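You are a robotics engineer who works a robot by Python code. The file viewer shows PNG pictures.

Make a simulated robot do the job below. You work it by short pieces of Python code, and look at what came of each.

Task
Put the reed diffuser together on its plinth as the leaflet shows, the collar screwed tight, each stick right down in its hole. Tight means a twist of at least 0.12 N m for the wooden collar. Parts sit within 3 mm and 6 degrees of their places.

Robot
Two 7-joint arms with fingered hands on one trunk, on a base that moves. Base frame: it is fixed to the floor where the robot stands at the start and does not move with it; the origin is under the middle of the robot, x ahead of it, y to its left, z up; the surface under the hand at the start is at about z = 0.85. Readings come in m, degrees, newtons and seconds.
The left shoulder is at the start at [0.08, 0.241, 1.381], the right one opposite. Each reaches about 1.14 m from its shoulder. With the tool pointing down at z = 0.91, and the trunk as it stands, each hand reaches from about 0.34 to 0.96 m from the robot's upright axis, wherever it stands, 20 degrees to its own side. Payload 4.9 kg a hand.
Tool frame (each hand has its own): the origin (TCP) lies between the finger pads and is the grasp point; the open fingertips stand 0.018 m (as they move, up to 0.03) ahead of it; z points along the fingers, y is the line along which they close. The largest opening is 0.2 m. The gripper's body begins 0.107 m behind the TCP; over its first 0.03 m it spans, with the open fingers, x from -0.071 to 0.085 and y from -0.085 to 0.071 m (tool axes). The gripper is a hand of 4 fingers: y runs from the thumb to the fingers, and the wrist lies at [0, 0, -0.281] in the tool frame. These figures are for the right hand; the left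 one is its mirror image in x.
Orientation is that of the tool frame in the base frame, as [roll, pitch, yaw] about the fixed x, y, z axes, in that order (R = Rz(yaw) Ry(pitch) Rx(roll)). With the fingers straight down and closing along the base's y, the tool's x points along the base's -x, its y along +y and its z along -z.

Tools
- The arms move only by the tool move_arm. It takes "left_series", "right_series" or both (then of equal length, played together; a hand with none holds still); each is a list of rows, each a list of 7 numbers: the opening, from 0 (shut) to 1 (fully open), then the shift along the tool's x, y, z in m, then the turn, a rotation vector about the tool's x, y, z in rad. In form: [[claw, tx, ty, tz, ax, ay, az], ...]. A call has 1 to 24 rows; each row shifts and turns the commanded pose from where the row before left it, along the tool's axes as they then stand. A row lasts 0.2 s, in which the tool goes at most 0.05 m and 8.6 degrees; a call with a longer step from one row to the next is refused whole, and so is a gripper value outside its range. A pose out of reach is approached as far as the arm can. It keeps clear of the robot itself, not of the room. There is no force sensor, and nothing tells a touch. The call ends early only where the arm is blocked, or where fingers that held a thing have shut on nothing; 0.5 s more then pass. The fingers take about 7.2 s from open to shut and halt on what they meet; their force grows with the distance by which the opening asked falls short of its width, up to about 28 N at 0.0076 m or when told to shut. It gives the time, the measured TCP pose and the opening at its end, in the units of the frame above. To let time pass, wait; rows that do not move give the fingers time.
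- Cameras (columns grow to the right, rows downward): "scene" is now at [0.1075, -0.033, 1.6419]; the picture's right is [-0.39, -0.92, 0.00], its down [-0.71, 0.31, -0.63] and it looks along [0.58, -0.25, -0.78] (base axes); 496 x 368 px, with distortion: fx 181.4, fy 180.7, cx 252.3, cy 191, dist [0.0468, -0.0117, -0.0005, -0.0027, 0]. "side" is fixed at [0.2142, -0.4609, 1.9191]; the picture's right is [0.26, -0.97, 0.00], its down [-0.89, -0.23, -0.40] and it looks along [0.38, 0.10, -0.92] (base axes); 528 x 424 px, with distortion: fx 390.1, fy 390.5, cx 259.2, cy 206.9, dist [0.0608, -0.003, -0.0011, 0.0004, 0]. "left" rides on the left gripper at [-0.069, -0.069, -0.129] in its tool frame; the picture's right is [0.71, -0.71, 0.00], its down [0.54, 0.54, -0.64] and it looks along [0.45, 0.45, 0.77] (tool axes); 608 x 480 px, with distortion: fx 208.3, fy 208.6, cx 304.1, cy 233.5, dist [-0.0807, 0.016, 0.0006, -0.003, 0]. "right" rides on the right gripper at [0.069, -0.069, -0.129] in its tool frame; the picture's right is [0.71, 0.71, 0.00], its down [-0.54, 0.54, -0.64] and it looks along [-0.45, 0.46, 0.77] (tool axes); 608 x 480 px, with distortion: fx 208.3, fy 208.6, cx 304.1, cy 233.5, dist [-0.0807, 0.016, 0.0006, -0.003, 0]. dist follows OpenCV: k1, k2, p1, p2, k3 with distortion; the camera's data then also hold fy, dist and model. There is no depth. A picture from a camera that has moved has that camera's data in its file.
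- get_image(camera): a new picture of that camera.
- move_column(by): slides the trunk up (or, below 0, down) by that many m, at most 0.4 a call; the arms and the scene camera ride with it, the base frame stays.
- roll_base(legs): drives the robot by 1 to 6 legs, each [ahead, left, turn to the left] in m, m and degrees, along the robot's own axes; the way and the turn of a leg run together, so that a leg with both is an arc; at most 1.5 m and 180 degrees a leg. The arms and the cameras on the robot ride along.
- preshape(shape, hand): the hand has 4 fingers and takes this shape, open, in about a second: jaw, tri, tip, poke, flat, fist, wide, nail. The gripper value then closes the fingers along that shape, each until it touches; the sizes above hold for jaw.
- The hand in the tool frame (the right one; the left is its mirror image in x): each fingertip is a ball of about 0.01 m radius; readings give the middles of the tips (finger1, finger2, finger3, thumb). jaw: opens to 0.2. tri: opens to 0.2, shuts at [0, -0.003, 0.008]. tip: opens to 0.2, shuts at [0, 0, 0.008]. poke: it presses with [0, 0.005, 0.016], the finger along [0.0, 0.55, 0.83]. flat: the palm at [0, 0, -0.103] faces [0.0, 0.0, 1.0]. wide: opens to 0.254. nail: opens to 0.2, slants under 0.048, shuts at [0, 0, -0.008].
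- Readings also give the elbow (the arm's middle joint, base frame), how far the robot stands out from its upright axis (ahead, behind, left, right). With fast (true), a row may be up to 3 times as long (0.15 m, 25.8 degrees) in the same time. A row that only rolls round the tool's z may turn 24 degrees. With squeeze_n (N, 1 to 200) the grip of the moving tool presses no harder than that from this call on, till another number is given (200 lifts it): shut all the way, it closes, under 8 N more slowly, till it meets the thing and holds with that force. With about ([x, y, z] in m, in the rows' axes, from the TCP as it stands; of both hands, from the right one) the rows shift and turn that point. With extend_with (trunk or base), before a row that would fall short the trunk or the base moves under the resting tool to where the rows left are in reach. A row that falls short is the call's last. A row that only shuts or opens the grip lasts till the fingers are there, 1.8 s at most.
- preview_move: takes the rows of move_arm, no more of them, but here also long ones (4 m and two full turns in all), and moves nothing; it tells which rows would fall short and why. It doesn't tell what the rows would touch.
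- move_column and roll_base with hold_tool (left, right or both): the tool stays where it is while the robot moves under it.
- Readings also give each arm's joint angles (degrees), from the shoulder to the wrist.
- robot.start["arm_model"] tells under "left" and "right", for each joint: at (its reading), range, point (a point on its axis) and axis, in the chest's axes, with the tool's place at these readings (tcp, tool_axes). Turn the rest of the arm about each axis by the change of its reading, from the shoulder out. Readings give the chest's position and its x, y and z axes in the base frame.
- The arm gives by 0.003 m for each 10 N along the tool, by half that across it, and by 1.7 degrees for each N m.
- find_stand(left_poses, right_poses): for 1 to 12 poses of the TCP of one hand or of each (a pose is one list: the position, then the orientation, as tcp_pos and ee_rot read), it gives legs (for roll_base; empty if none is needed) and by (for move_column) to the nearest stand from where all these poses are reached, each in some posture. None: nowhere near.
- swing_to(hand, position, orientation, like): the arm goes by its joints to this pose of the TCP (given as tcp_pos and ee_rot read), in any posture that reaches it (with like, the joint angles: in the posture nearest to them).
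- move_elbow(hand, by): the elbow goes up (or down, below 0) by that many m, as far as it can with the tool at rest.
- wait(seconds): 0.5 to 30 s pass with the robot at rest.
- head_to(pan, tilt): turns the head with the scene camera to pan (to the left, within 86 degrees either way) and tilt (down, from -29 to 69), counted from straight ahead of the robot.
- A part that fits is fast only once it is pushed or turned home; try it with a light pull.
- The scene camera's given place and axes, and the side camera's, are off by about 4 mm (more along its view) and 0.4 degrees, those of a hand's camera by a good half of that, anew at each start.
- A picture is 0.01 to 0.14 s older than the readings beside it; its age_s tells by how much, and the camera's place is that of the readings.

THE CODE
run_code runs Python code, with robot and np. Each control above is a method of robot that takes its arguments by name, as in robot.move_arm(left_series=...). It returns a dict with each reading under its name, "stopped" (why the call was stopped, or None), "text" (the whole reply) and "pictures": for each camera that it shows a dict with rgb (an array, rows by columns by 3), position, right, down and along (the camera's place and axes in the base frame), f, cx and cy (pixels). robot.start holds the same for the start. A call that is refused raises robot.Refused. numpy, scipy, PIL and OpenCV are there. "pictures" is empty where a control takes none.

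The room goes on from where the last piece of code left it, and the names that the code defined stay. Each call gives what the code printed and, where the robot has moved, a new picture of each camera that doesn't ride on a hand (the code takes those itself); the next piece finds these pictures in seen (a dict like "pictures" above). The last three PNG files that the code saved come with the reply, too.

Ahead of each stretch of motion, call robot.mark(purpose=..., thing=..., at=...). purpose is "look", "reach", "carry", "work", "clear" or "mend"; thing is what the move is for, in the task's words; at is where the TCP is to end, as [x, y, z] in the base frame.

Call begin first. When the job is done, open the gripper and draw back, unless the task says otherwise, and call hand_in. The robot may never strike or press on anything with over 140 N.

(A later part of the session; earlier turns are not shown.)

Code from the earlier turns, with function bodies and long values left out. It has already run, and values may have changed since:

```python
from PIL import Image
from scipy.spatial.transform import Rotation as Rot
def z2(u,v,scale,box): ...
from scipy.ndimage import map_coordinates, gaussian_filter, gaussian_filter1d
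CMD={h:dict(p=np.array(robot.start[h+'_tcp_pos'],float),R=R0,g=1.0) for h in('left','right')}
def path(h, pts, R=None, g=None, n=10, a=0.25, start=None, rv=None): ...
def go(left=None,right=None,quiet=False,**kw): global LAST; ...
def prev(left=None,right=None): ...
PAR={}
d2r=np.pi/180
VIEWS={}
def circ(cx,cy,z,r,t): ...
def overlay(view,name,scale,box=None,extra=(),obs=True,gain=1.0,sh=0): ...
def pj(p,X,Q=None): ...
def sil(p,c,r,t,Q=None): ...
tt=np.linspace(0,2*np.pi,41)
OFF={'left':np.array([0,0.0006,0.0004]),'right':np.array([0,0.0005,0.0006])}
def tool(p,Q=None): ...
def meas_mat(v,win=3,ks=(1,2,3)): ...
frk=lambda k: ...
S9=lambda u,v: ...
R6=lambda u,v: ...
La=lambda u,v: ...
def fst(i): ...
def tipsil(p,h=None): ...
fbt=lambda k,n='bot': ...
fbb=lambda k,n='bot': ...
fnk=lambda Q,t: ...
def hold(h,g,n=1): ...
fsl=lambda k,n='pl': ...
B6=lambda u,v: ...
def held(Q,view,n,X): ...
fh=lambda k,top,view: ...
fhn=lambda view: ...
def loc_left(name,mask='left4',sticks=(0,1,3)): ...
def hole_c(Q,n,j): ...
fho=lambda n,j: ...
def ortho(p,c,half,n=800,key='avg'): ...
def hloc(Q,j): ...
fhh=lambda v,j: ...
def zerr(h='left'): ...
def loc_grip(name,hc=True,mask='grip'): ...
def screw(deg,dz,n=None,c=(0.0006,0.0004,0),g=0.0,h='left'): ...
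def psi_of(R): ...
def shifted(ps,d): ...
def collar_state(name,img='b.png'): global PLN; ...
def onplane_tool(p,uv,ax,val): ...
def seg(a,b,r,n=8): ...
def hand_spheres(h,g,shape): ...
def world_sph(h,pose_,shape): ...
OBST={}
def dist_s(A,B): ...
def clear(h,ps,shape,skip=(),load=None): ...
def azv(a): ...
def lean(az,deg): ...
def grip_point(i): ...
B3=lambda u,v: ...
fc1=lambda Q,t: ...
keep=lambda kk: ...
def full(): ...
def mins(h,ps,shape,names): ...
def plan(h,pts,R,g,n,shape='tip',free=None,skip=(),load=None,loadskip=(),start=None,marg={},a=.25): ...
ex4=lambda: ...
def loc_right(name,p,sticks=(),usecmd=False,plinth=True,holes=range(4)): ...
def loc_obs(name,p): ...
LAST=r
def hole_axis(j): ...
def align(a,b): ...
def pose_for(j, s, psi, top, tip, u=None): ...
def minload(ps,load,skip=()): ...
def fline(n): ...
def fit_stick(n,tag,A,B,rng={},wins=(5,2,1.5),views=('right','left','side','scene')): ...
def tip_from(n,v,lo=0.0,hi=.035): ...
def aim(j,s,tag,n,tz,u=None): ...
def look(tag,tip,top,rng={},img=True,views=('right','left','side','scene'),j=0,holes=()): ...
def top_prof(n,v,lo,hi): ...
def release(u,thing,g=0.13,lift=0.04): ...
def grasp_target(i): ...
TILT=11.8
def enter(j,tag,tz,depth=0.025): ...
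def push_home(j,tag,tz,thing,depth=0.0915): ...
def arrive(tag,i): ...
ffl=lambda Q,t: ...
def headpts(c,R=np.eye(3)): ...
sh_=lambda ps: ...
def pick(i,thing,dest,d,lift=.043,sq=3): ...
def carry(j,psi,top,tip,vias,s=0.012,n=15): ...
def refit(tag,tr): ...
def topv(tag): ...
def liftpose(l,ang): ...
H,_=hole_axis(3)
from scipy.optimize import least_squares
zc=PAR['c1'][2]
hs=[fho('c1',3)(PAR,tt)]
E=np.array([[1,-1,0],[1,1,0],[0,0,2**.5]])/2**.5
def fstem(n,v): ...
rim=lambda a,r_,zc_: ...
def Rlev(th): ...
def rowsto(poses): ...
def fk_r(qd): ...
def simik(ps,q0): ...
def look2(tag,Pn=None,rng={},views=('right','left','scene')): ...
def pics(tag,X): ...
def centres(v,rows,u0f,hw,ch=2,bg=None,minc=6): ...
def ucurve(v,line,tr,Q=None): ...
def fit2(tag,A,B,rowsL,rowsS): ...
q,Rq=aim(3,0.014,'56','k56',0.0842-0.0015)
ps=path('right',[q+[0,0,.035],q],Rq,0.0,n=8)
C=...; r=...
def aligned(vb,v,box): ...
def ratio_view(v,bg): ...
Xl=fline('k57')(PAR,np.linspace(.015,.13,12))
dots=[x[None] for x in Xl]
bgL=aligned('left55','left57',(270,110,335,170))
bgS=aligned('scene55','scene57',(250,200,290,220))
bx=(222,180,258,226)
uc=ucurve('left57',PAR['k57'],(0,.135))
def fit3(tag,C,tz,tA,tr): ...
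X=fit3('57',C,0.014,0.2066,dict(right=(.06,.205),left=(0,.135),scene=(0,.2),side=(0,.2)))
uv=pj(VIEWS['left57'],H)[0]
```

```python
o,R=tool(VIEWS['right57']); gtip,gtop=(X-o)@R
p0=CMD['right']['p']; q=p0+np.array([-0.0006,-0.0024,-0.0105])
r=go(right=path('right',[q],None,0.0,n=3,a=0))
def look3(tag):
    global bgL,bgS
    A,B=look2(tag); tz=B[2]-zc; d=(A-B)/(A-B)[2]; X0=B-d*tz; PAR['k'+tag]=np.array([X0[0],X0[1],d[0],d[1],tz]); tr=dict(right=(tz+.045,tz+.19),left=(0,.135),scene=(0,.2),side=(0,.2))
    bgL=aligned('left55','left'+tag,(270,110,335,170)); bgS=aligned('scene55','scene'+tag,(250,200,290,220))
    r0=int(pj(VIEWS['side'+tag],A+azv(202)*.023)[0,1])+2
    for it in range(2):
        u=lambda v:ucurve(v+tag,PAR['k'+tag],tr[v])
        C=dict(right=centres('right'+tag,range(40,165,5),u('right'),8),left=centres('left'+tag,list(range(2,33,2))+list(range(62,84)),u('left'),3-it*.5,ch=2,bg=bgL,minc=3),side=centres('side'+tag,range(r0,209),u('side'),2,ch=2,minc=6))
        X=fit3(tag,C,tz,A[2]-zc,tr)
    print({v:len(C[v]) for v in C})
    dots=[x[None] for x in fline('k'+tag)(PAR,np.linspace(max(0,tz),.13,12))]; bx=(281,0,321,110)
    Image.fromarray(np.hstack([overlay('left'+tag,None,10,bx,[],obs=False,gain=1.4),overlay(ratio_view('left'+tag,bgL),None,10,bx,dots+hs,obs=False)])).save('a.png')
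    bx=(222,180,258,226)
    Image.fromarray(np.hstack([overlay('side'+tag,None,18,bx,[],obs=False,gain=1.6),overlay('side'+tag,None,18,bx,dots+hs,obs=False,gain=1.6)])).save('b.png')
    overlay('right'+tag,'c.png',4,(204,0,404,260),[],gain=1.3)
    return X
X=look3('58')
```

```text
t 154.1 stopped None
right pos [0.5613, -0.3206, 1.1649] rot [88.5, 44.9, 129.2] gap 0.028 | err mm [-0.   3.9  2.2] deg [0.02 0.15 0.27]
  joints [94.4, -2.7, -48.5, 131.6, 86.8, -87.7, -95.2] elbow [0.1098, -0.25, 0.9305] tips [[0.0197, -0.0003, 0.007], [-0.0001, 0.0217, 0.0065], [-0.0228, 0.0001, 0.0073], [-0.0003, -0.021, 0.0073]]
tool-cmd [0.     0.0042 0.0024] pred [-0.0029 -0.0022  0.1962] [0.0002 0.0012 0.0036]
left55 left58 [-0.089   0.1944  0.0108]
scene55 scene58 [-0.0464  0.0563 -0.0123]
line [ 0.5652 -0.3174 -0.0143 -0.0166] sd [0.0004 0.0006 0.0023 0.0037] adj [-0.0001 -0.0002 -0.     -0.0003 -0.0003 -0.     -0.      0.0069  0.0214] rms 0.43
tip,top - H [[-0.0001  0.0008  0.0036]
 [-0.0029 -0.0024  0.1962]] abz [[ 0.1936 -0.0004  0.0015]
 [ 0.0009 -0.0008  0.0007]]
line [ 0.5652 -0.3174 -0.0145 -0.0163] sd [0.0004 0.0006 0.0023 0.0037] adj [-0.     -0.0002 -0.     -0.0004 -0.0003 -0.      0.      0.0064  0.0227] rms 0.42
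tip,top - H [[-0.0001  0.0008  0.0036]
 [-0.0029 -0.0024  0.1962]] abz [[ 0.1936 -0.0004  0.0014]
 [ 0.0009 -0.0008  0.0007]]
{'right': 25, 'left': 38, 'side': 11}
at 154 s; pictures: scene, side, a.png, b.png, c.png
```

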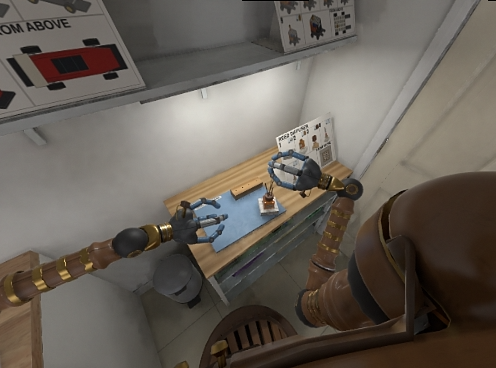

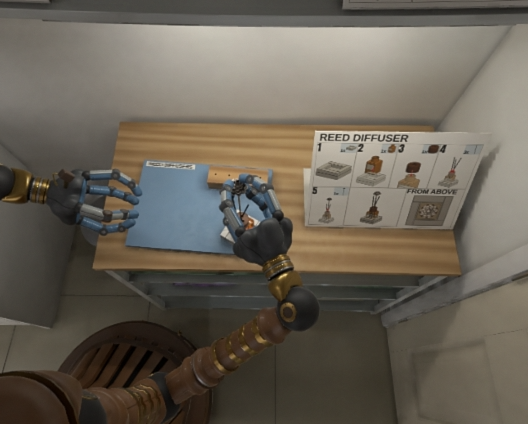

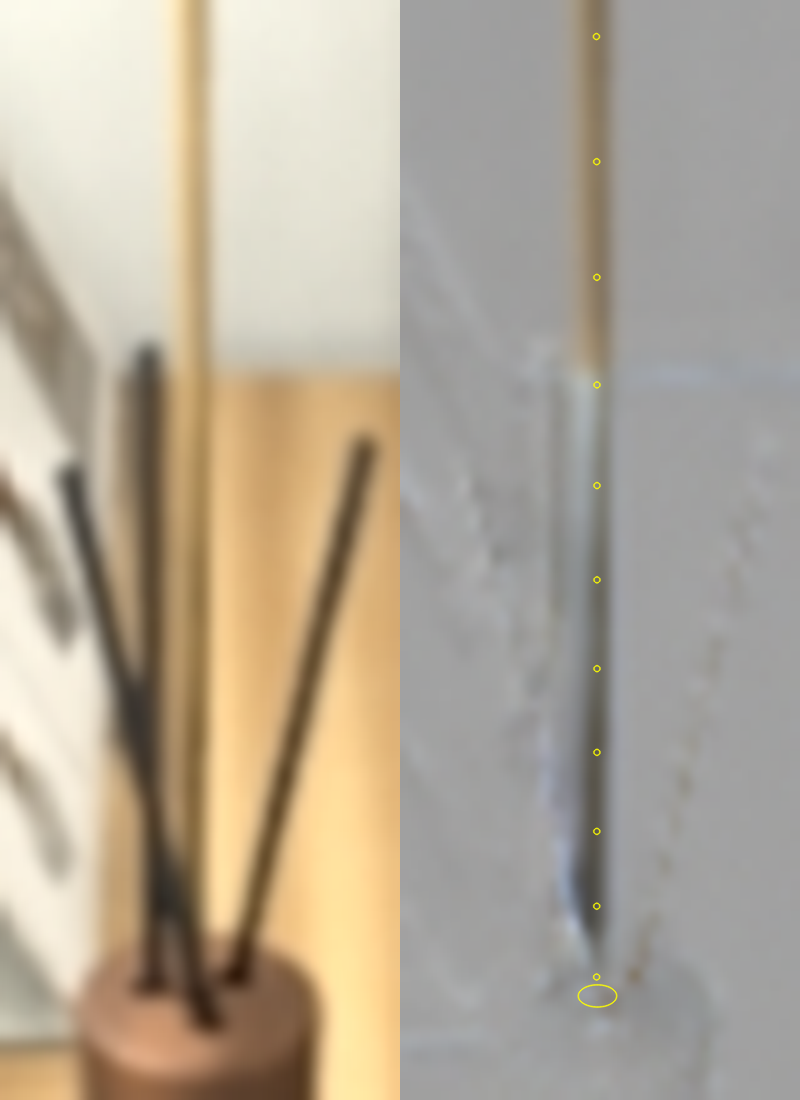

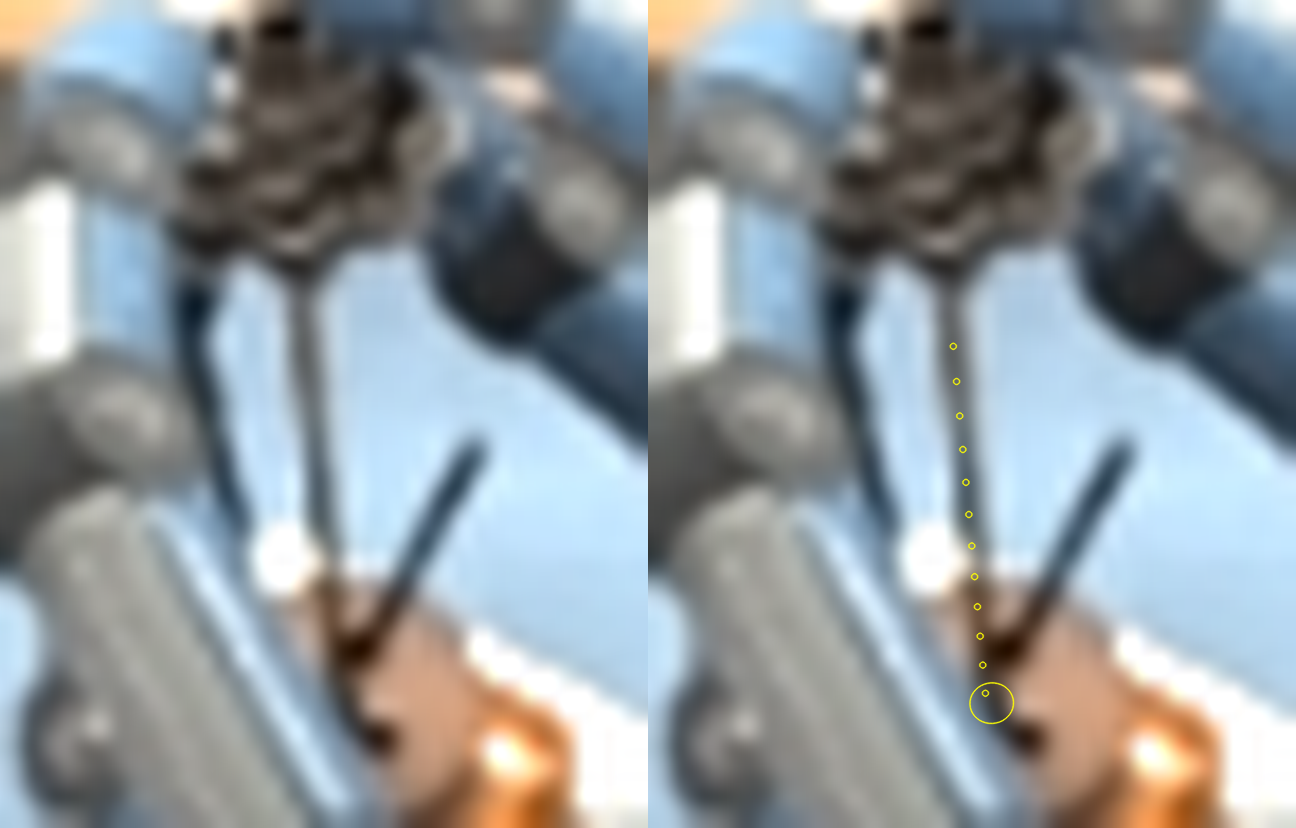

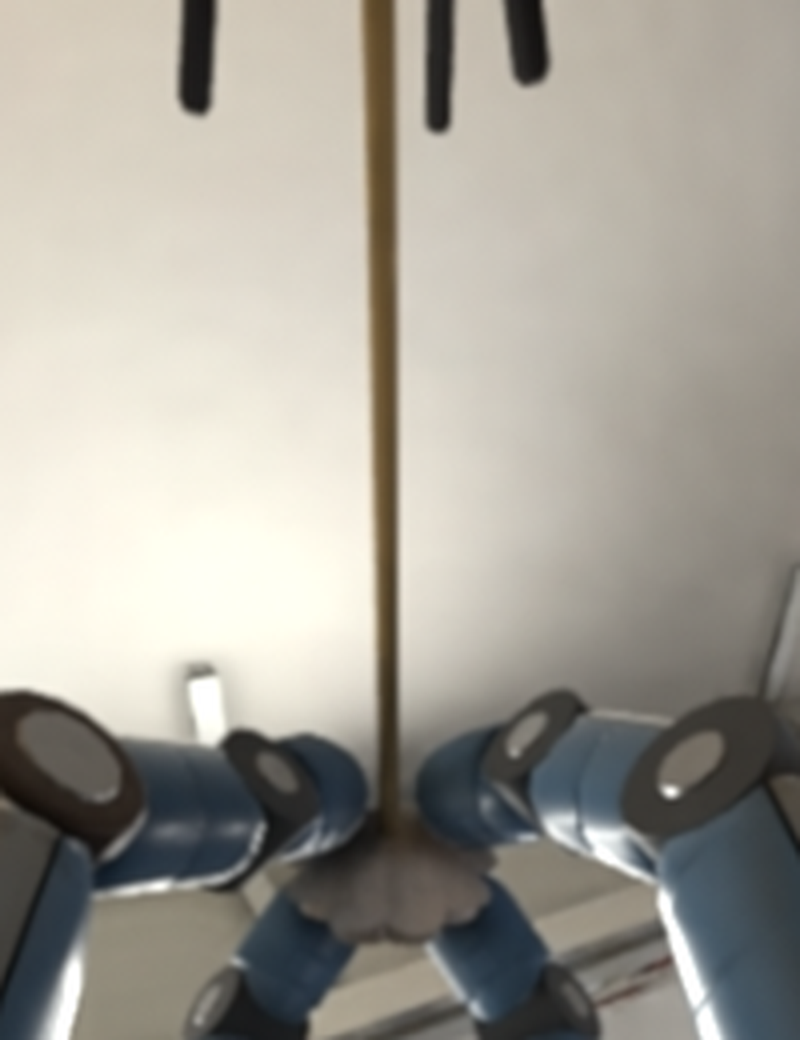

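```python
o,R=tool(VIEWS['right58']); gtip,gtop=(X-o)@R
p0=CMD['right']['p']; Rr=CMD['right']['R']
ps=[(p0+np.array(d)*1e-3,Rr,0.0) for d in((0,-.5,-2.5),(0,-.6,-5),(0.1,-.6,-8),(0.1,-.55,-11.5),(0.2,-.5,-15))]
r=go(right=ps); X=look3('59')
```

```text
t 155.4 stopped None
right pos [0.5624, -0.323, 1.149] rot [88.7, 44.9, 129.2] gap 0.028 | err mm [0.9 2.  1.3] deg [-0.07  0.25  0.13]
  joints [94.3, -4.2, -47.6, 130.1, 86.6, -88.9, -97.8] elbow [0.1109, -0.2387, 0.9275] tips [[0.0197, -0.0003, 0.007], [-0.0001, 0.0217, 0.0065], [-0.0228, 0.0001, 0.0073], [-0.0003, -0.021, 0.0073]]
tool-cmd [0.001  0.0025 0.0017] pred [-0.0017 -0.0044  0.1806] [ 0.0007 -0.0014 -0.012 ]
left55 left59 [-0.1068  0.2164  0.0189]
scene55 scene59 [-0.0691  0.0722 -0.0111]
line [ 0.565  -0.3181 -0.0098 -0.0245] sd [0.0004 0.0006 0.0021 0.0038] adj [-0.0004  0.0002  0.      0.0003  0.0003  0.     -0.      0.031  -0.0414] rms 0.27
tip,top - H [[-0.0002  0.0004 -0.012 ]
 [-0.0021 -0.0043  0.1806]] abz [[ 0.1936  0.0011  0.0021]
 [ 0.0009 -0.0008  0.0007]]
line [ 0.5649 -0.3181 -0.0095 -0.0246] sd [0.0004 0.0006 0.0021 0.0038] adj [-0.0004  0.0002  0.      0.0003  0.0003  0.      0.      0.0316 -0.0429] rms 0.28
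tip,top - H [[-0.0002  0.0005 -0.012 ]
 [-0.002  -0.0043  0.1806]] abz [[ 0.1936  0.0011  0.0021]
 [ 0.0009 -0.0009  0.0007]]
{'right': 25, 'left': 38, 'side': 9}
at 155 s; pictures: scene, side, a.png, b.png, c.png
```

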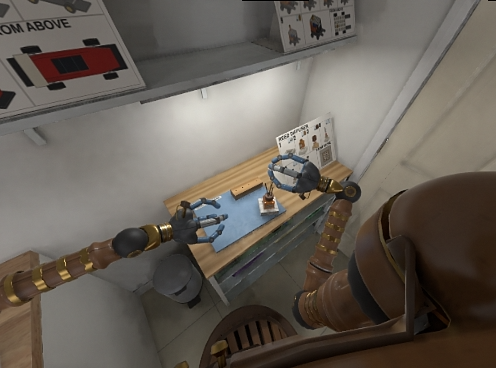

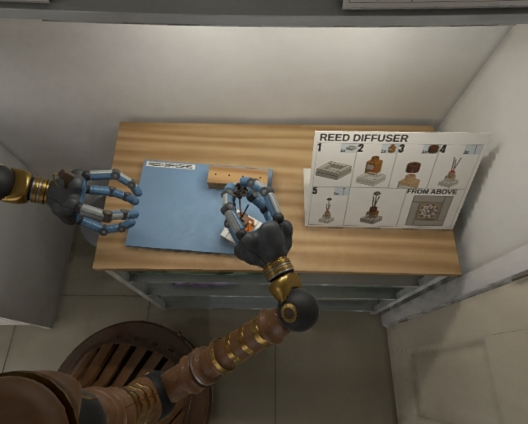

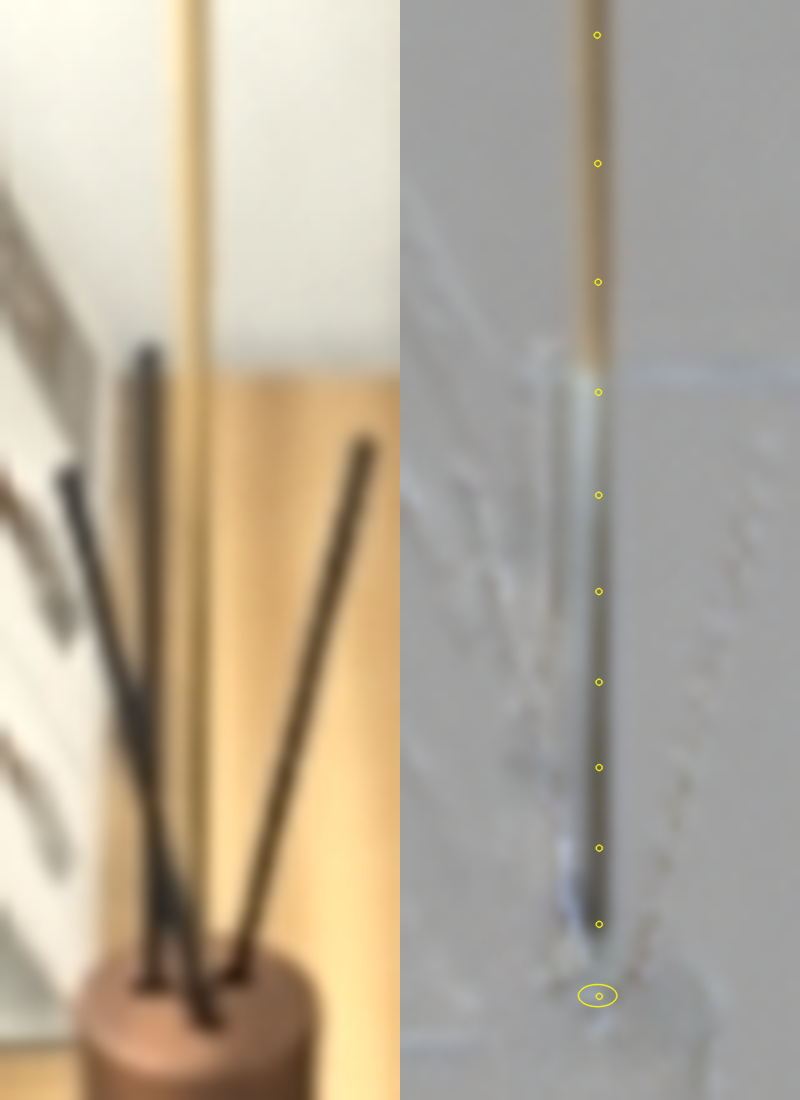

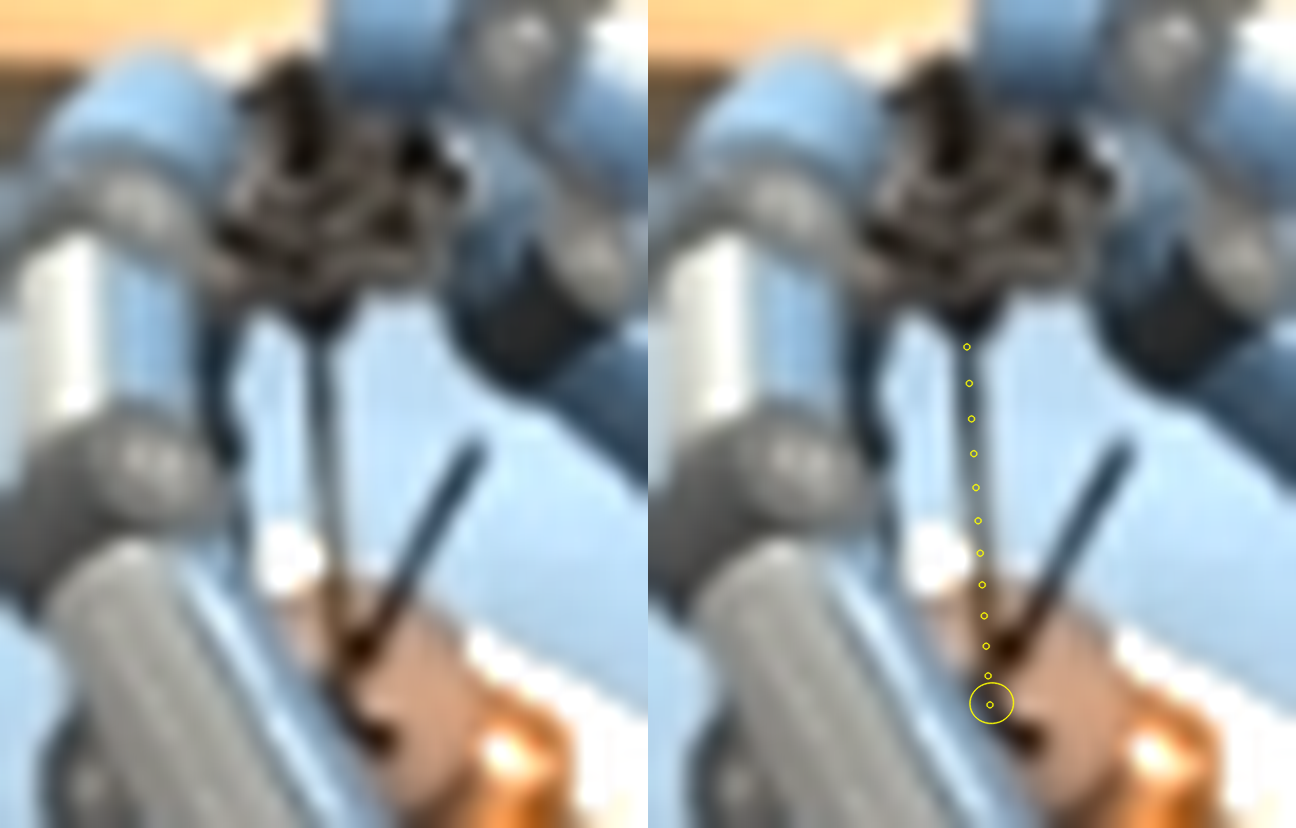

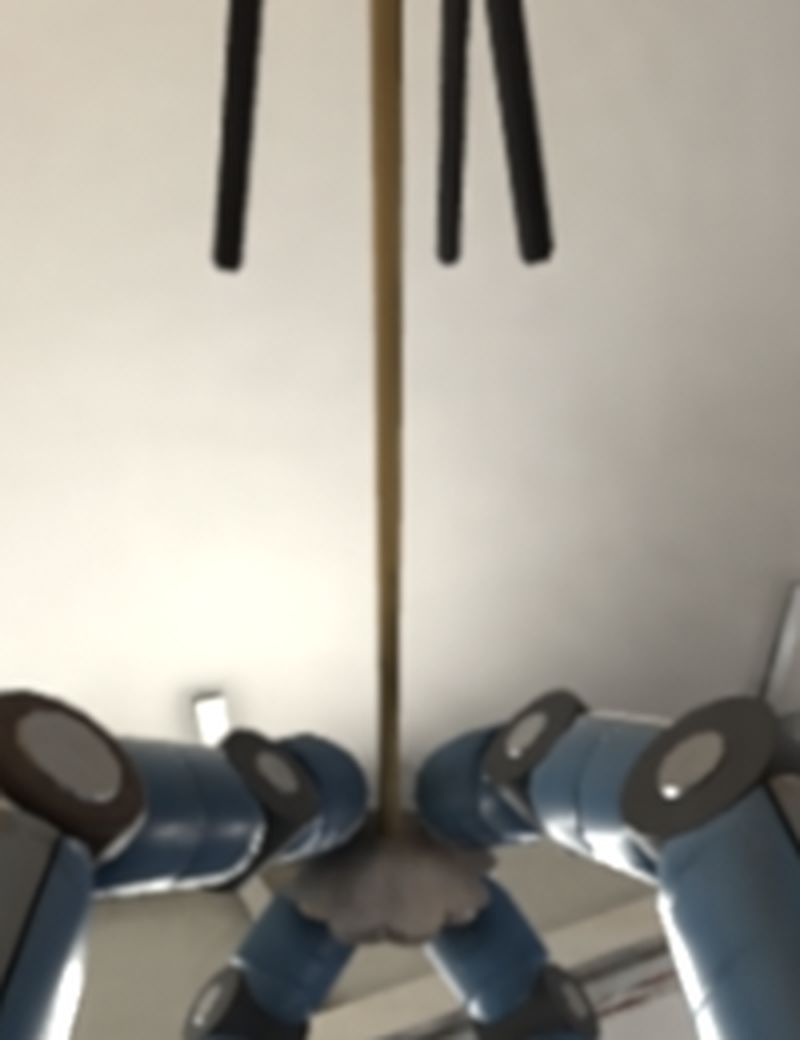

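```python
o,R=tool(VIEWS['right59']); gtip,gtop=(X-o)@R; off=o-CMD['right']['p']; OFF['right']=np.array([0.0005,0.0028,0.0018])
# reed tops from right59 + left59
tops={}
for n,uR,uL in(('r0',(448,262),(69,465)),('r1',(228,267),(149,344)),('r2',(538,260),(365,436))):
    a=z2(*uR,4,(204,0)); b=z2(*uL,10,(281,0))
    s_=least_squares(lambda Y:np.r_[pj(VIEWS['right59'],Y)[0]-a,pj(VIEWS['left59'],Y)[0]-b],OBST[n][-1,:3]); tops[n]=s_.x; print(n,s_.x,s_.fun.round(2),OBST[n][-1])
for n in tops: OBST[n]=np.array(seg(OBST[n][0,:3],tops[n]-[0,0,.001],.0018,40))
for dth in(0,-10,-20):
    for dep in(.066,.07,.074):
        q,Rq=aim(3,-dep,'59','k59',-0.012); Z=Rot.from_euler('z',dth,degrees=True); q=H+Z.apply(q+off-H)-off; Rq=Z*Rq
        print(dth,dep,q,[np.round(np.array(list(mins('right',sh_([(q+[0,0,dz],Rq,g)]),'jaw',['r0','r1','r2']).values()))*1e3,1) for g,dz in((.11,0),(.2,.005),(.3,.01),(.38,.014))])
    print(robot.preview_move(right_series=rowsto([(q,Rq)]))['text'][:100])
```

```text
r0 [ 0.5765 -0.2977  1.0517] [ 0.48 -0.96 -0.5  -2.1 ] [ 0.5764 -0.2984  1.0499  0.002 ]
r1 [ 0.5752 -0.3367  1.0519] [ 0.29 -0.79 -0.23 -2.04] [ 0.5749 -0.3372  1.0499  0.002 ]
r2 [ 0.5416 -0.3167  1.0512] [ 0.39 -0.66 -0.58 -2.06] [ 0.5403 -0.3184  1.0499  0.002 ]
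0 0.066 [ 0.5636 -0.3207  1.0938] [array([20.7,  7.9,  5.7]), array([21.4,  9.5,  8.5]), array([23., 12., 12.]), array([25.4, 14.5, 15.2])]
0 0.07 [ 0.5636 -0.3207  1.0898] [array([17.2,  4.9,  2.4]), array([18.1,  6.7,  5.6]), array([20.2,  9. ,  9.6]), array([22.9, 11.5, 13.3])]
0 0.074 [ 0.5636 -0.3207  1.0858] [array([13.8,  2.3, -0.7]), array([15.1,  3.4,  3.1]), array([17.7,  5.9,  7.7]), array([20.8,  8.7, 11.7])]
every row is in reach
right fingertips at the last pose, as now bent (base frame): [[0.56, -0.303, 1
-10 0.066 [ 0.5636 -0.3206  1.0938] [array([19.4, 10.1,  7.3]), array([19.4, 11.5, 10.7]), array([20.4, 12.7, 14.6]), array([22.3, 14.3, 18. ])]
-10 0.07 [ 0.5636 -0.3206  1.0898] [array([15.8,  7.4,  4.5]), array([15.9,  7.9,  8.1]), array([17.4,  9.1, 12.4]), array([19.7, 11.2, 16.2])]
-10 0.074 [ 0.5636 -0.3206  1.0858] [array([12.2,  3.9,  1.8]), array([12.6,  4.3,  5.9]), array([14.6,  5.7, 10.7]), array([17.3,  8.3, 14.8])]
every row is in reach
right fingertips at the last pose, as now bent (base frame): [[0.563, -0.302, 
-20 0.066 [ 0.5637 -0.3204  1.0938] [array([18.4, 12.7,  9.9]), array([17.7, 12.7, 13.6]), array([18.1, 13.2, 17.8]), array([19.6, 14.8, 21.4])]
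-20 0.07 [ 0.5637 -0.3204  1.0898] [array([14.6,  9.1,  7.4]), array([14.1,  8.9, 11.3]), array([14.8,  9.8, 15.8]), array([16.7, 11.4, 19.7])]
-20 0.074 [ 0.5637 -0.3204  1.0858] [array([10.9,  5.6,  5.1]), array([10.5,  5.1,  9.4]), array([11.7,  6.3, 14.3]), array([14. ,  8.3, 18.5])]
every row is in reach
right fingertips at the last pose, as now bent (base frame): [[0.565, -0.302,
at 155 s; pictures: scene, side
```

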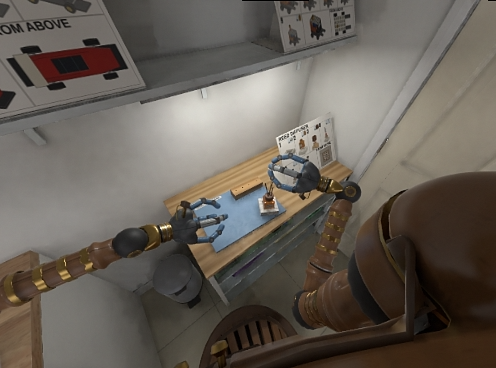

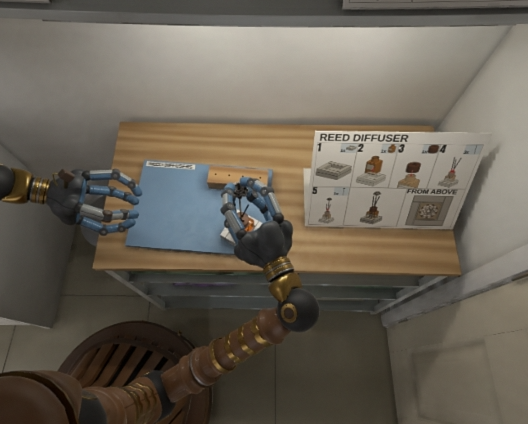

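```python
q,Rq=aim(3,-0.066,'59','k59',-0.012)
ps=path('right',[q],Rq,0.0,n=8); r=prev(right=ps)
if 'every row' in r['text']:
    r=go(right=ps)
    A,B=look2('60')
    overlay('left60','a.png',8,(250,0,370,130),[],obs=False,gain=1.3)
    overlay('right60','b.png',4,(184,0,424,260),[],gain=1.3)
```

```text
every row is in reach
right fingertips at the last pose, as now bent (base frame): [[0.56, -0.303, 1.081], [0.559, -0.302, 1.111], [0.579, -0.326, 1.112], [0.578, -0.325, 1.081]]
t 157.3 stopped None
right pos [0.5611, -0.3182, 1.0959] rot [90.3, 45.6, 130.2] gap 0.028 | err mm [-2.5  2.5  2.1] deg [ 0.09  0.13 -0.01]
  joints [88.8, -8.6, -40.6, 126.2, 84.4, -91.6, -106.2] elbow [0.1059, -0.204, 0.9276] tips [[0.0197, -0.0003, 0.007], [-0.0001, 0.0217, 0.0065], [-0.0228, 0.0001, 0.0073], [-0.0003, -0.021, 0.0073]]
tool-cmd [-0.0015  0.0025  0.0025] pred [-0.002  -0.0002  0.1274] [-0.0015  0.0002 -0.0652]
at 157 s; pictures: scene, side, a.png, b.png
```

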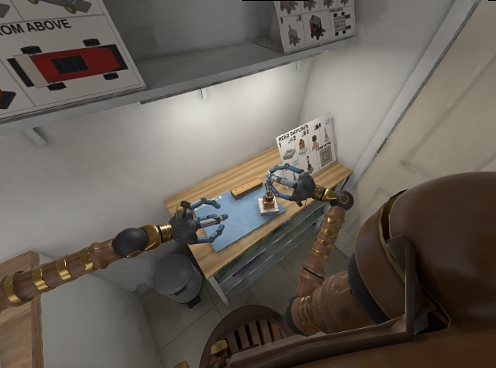

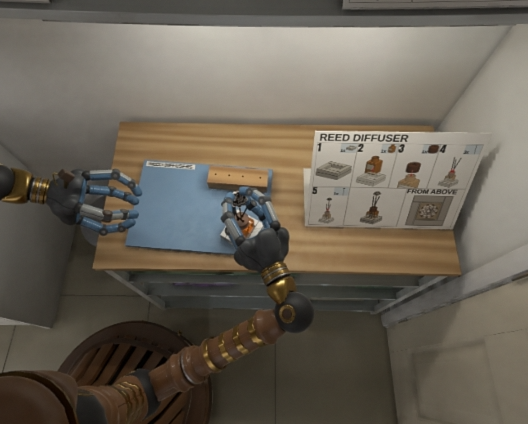

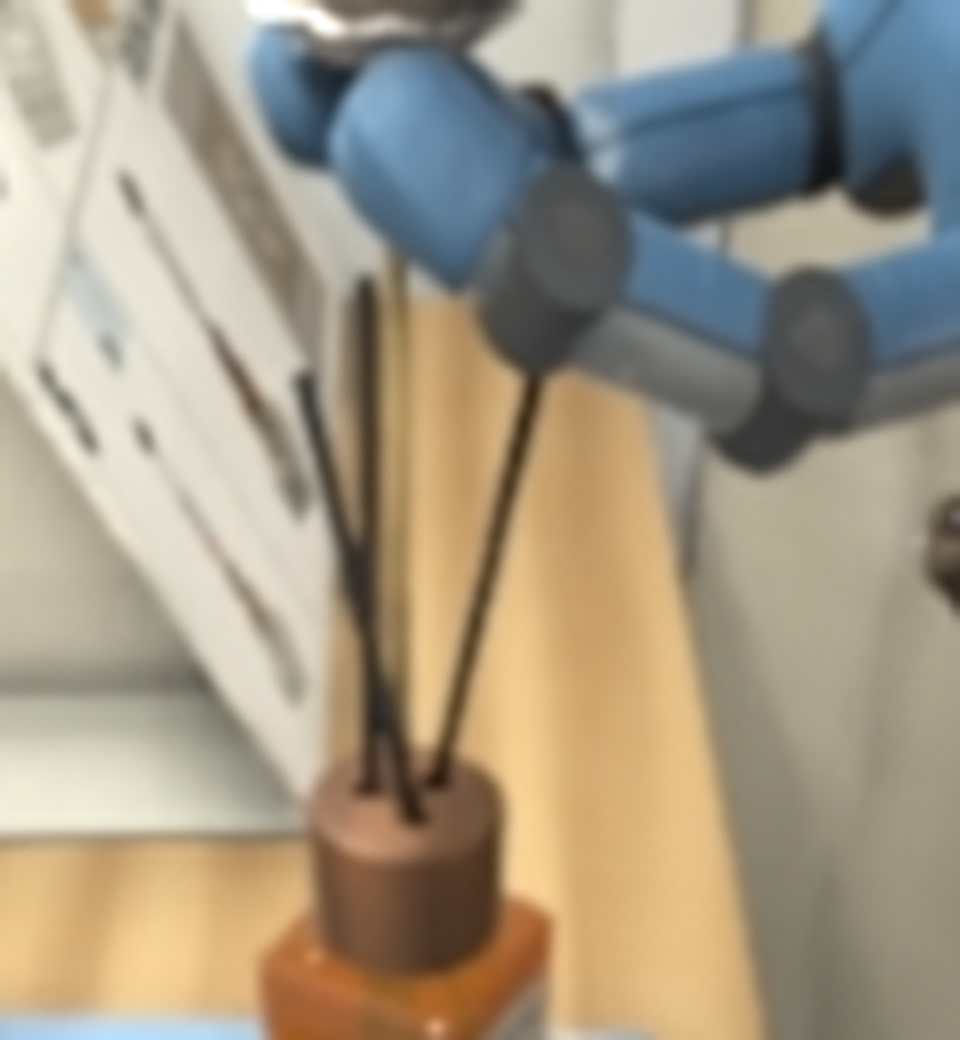

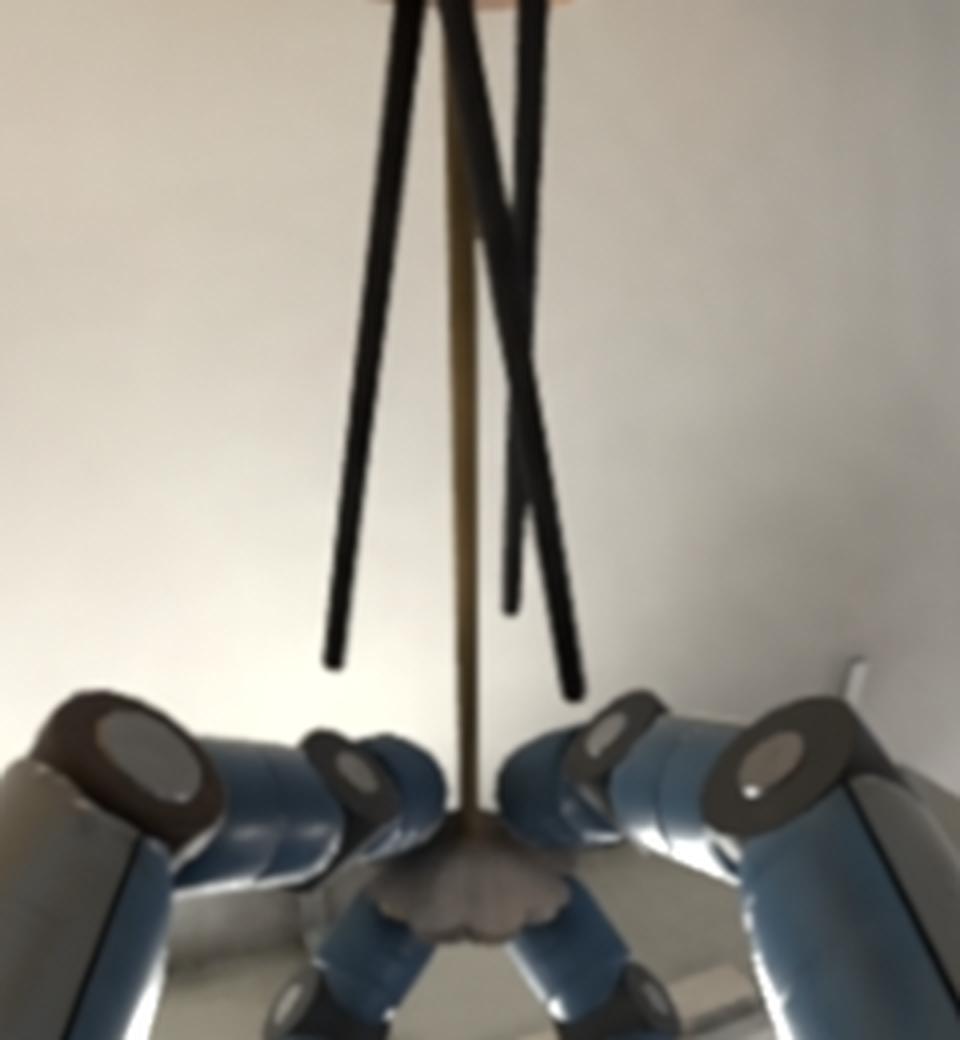

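```python
p0=CMD['right']['p']; Rr=CMD['right']['R']
gs=np.linspace(.15,.41,10)
ps=[(p0+np.array([.001*min(1,(i+1)/3),0,0.0015*(i+1)]),Rr,float(g)) for i,g in enumerate(gs)]
clear('right',sh_(ps),'jaw'); r=prev(right=ps)
if 'every row' in r['text']:
    robot.mark(purpose="clear",thing="flower stick",at=list(map(float,ps[-1][0]+OFF['right'])))
    r=go(right=ps)
    A,B=look2('61'); FH=np.array([H[0],H[1],zc-0.085+0.1903])
    overlay('left61','a.png',8,(250,0,370,130),headpts(FH)[:1],obs=False,gain=1.3)
    overlay('right61','b.png',4,(184,0,424,280),headpts(FH+[0,0,.0024])[:1],gain=1.3)
```

```text
right  {'leaflet': (159.2, 9), 'shelf': (292.0, 9), 'bottle': (79.7, 0), 'lefthand': (189.1, 9), 'rack': (193.8, 9), 'r0': (20.0, 0), 'r1': (7.9, 0), 'r2': (6.2, 0)}
every row is in reach
right fingertips at the last pose, as now bent (base frame): [[0.561, -0.303, 1.096], [0.56, -0.302, 1.125], [0.58, -0.326, 1.127], [0.58, -0.325, 1.095]]
t 159.7 stopped None
right pos [0.5645, -0.3184, 1.1097] rot [90.5, 45.6, 130.4] gap 0.0821 | err mm [-0.1  2.3  0.9] deg [-0.    0.24  0.04]
  joints [88.3, -7.2, -40.9, 127.5, 84.6, -90.6, -103.8] elbow [0.109, -0.2156, 0.928] tips [[0.0503, -0.0002, 0.0086], [0.0002, 0.05, 0.0086], [-0.05, -0.0004, 0.0082], [0.0003, -0.0508, 0.0082]]
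tool-cmd [-0.0001  0.0028  0.0016] pred [0.0004 0.0001 0.1416] [ 0.0006  0.0004 -0.0511]
at 160 s; pictures: scene, side, a.png, b.png
```

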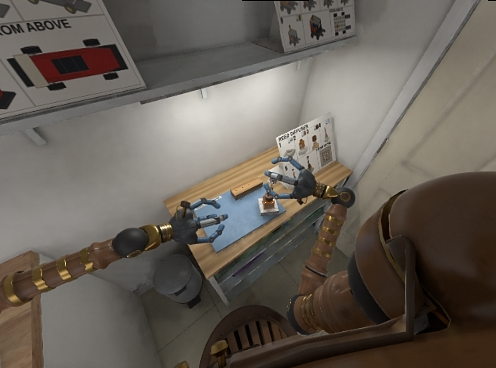

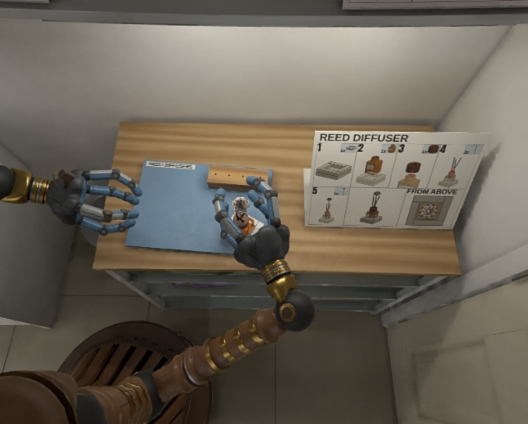

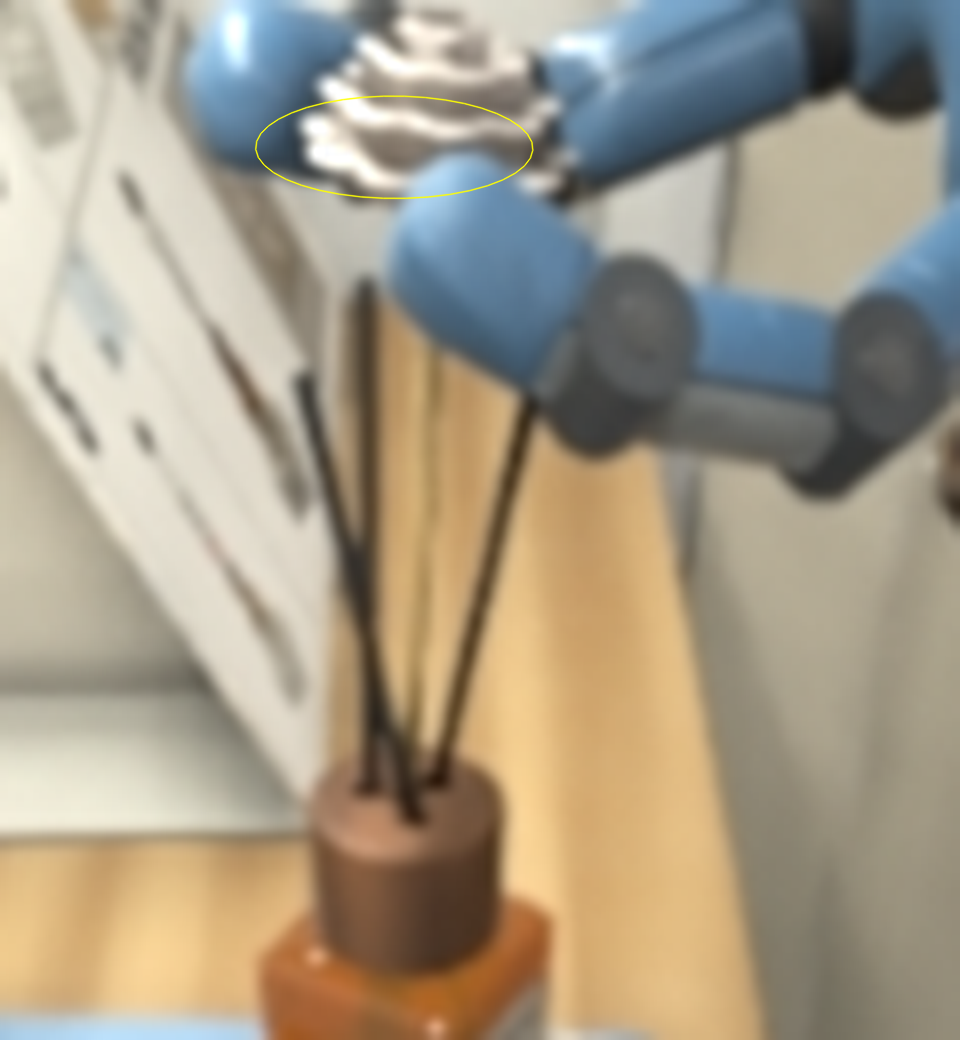

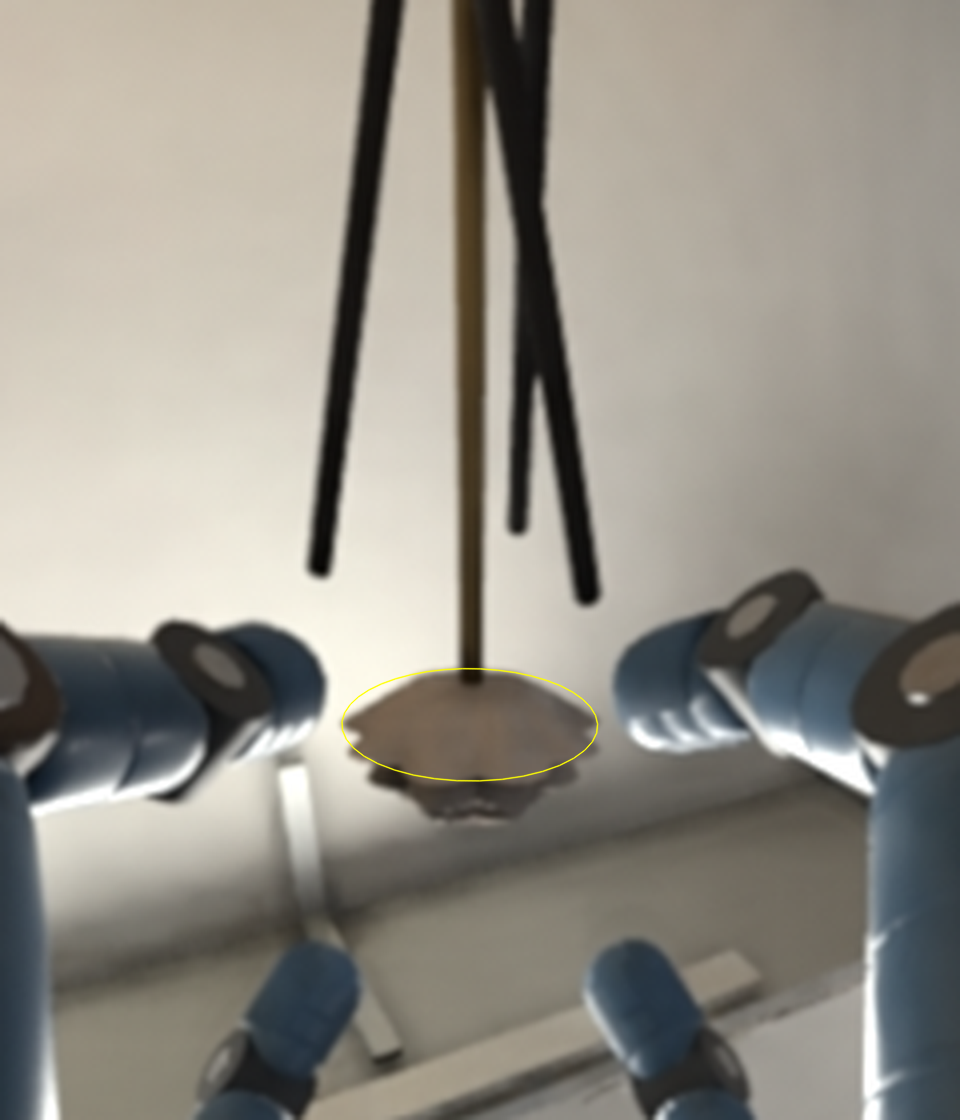

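```python
print('TILT',TILT,[ (hole_axis(j)[0].round(4),(hole_axis(j)[1][:2]/hole_axis(j)[1][2]).round(3)) for j in range(3)])
tag='61'; PAR['k61']=np.array([H[0],H[1],-0.06,-0.045,0]); tr=dict(right=(0,.1),left=(0,.1))
bgL=aligned('left55','left61',(270,110,335,170))
def fit4(tag,C,tr,prior=.0008):
    vn='v_right'+tag; sg=dict(right=.3,left=.3,scene=.5,side=.35)
    def res(x):
        Q=dict(PAR); Q[vn]=x[4:10]; out=[x[4:7]/.0006,x[7:10]/(.15*d2r),(x[:2]-H[:2])/prior]
        for v in C:
            if len(C[v]): out.append((ucurve(v+tag,x[:4],tr[v],Q)(C[v][:,1])-C[v][:,0])/sg[v])
        return np.concatenate(out)
    s=least_squares(res,np.r_[PAR['k'+tag][:4],np.zeros(6)],x_scale=1e-3,loss='soft_l1'); PAR['k'+tag][:4]=s.x[:4]; PAR[vn]=s.x[4:10]
    print('at mouth',s.x[:2]-H[:2],'slope',s.x[2:4],'tilt',np.degrees(np.hypot(*s.x[2:4])).round(2),'az',np.degrees(np.arctan2(s.x[3],s.x[2])).round(0),'rms',s.fun.std().round(2),{v:len(C[v]) for v in C})
for it in range(2):
    u=lambda v:ucurve(v+tag,PAR['k'+tag],tr[v])
    C=dict(right=centres('right61',range(35,160,5),u('right'),7),left=centres('left61',range(46,88),u('left'),2.5,ch=0,bg=bgL,minc=3)); fit4(tag,C,tr)
c=fline('k61')(PAR,np.array([0.1053]))[0]; ua=np.r_[PAR['k61'][2:4],1]; Rh=align(np.array([0,0,1.]),ua).as_matrix(); print(c,c-H)
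o,R=tool(VIEWS['right61']); tips=[o+R@np.array(x) for x in LAST['right_fingertips']]; print(np.array(tips))
overlay('left61','a.png',12,(265,0,345,80),headpts(c,Rh)+[sil(VIEWS['left61'],t_,0.01,tt) for t_ in tips],obs=False,gain=1.2)
overlay('right61','b.png',9,(244,120,364,225),headpts(c,Rh)+tipsil(VIEWS['right61']),gain=1.5)
overlay('side61','c.png',18,(218,188,266,236),headpts(c,Rh)[:1],gain=1.5,obs=False)
```

```text
TILT 11.8 [(array([ 0.5619, -0.3108,  0.9679]), array([0.168, 0.124])), (array([ 0.5604, -0.3249,  0.9679]), array([-0.192,  0.083])), (array([ 0.5734, -0.3191,  0.9679]), array([ 0.024, -0.208]))]
left55 left61 [-0.097   0.1958 -0.0138]
at mouth [-0.0006 -0.0002] slope [-0.0664 -0.054 ] tilt 4.91 az -141.0 rms 0.54 {'right': 25, 'left': 42}
at mouth [-0.0006 -0.0002] slope [-0.0665 -0.0541] tilt 4.91 az -141.0 rms 0.54 {'right': 24, 'left': 42}
[ 0.5576 -0.3242  1.0732] [-0.0076 -0.0059  0.1053]
[[ 0.5483 -0.2856  1.0743]
 [ 0.5481 -0.2848  1.1452]
 [ 0.5936 -0.3395  1.1458]
 [ 0.5938 -0.3403  1.0746]]
at 160 s; pictures: a.png, b.png, c.png
```

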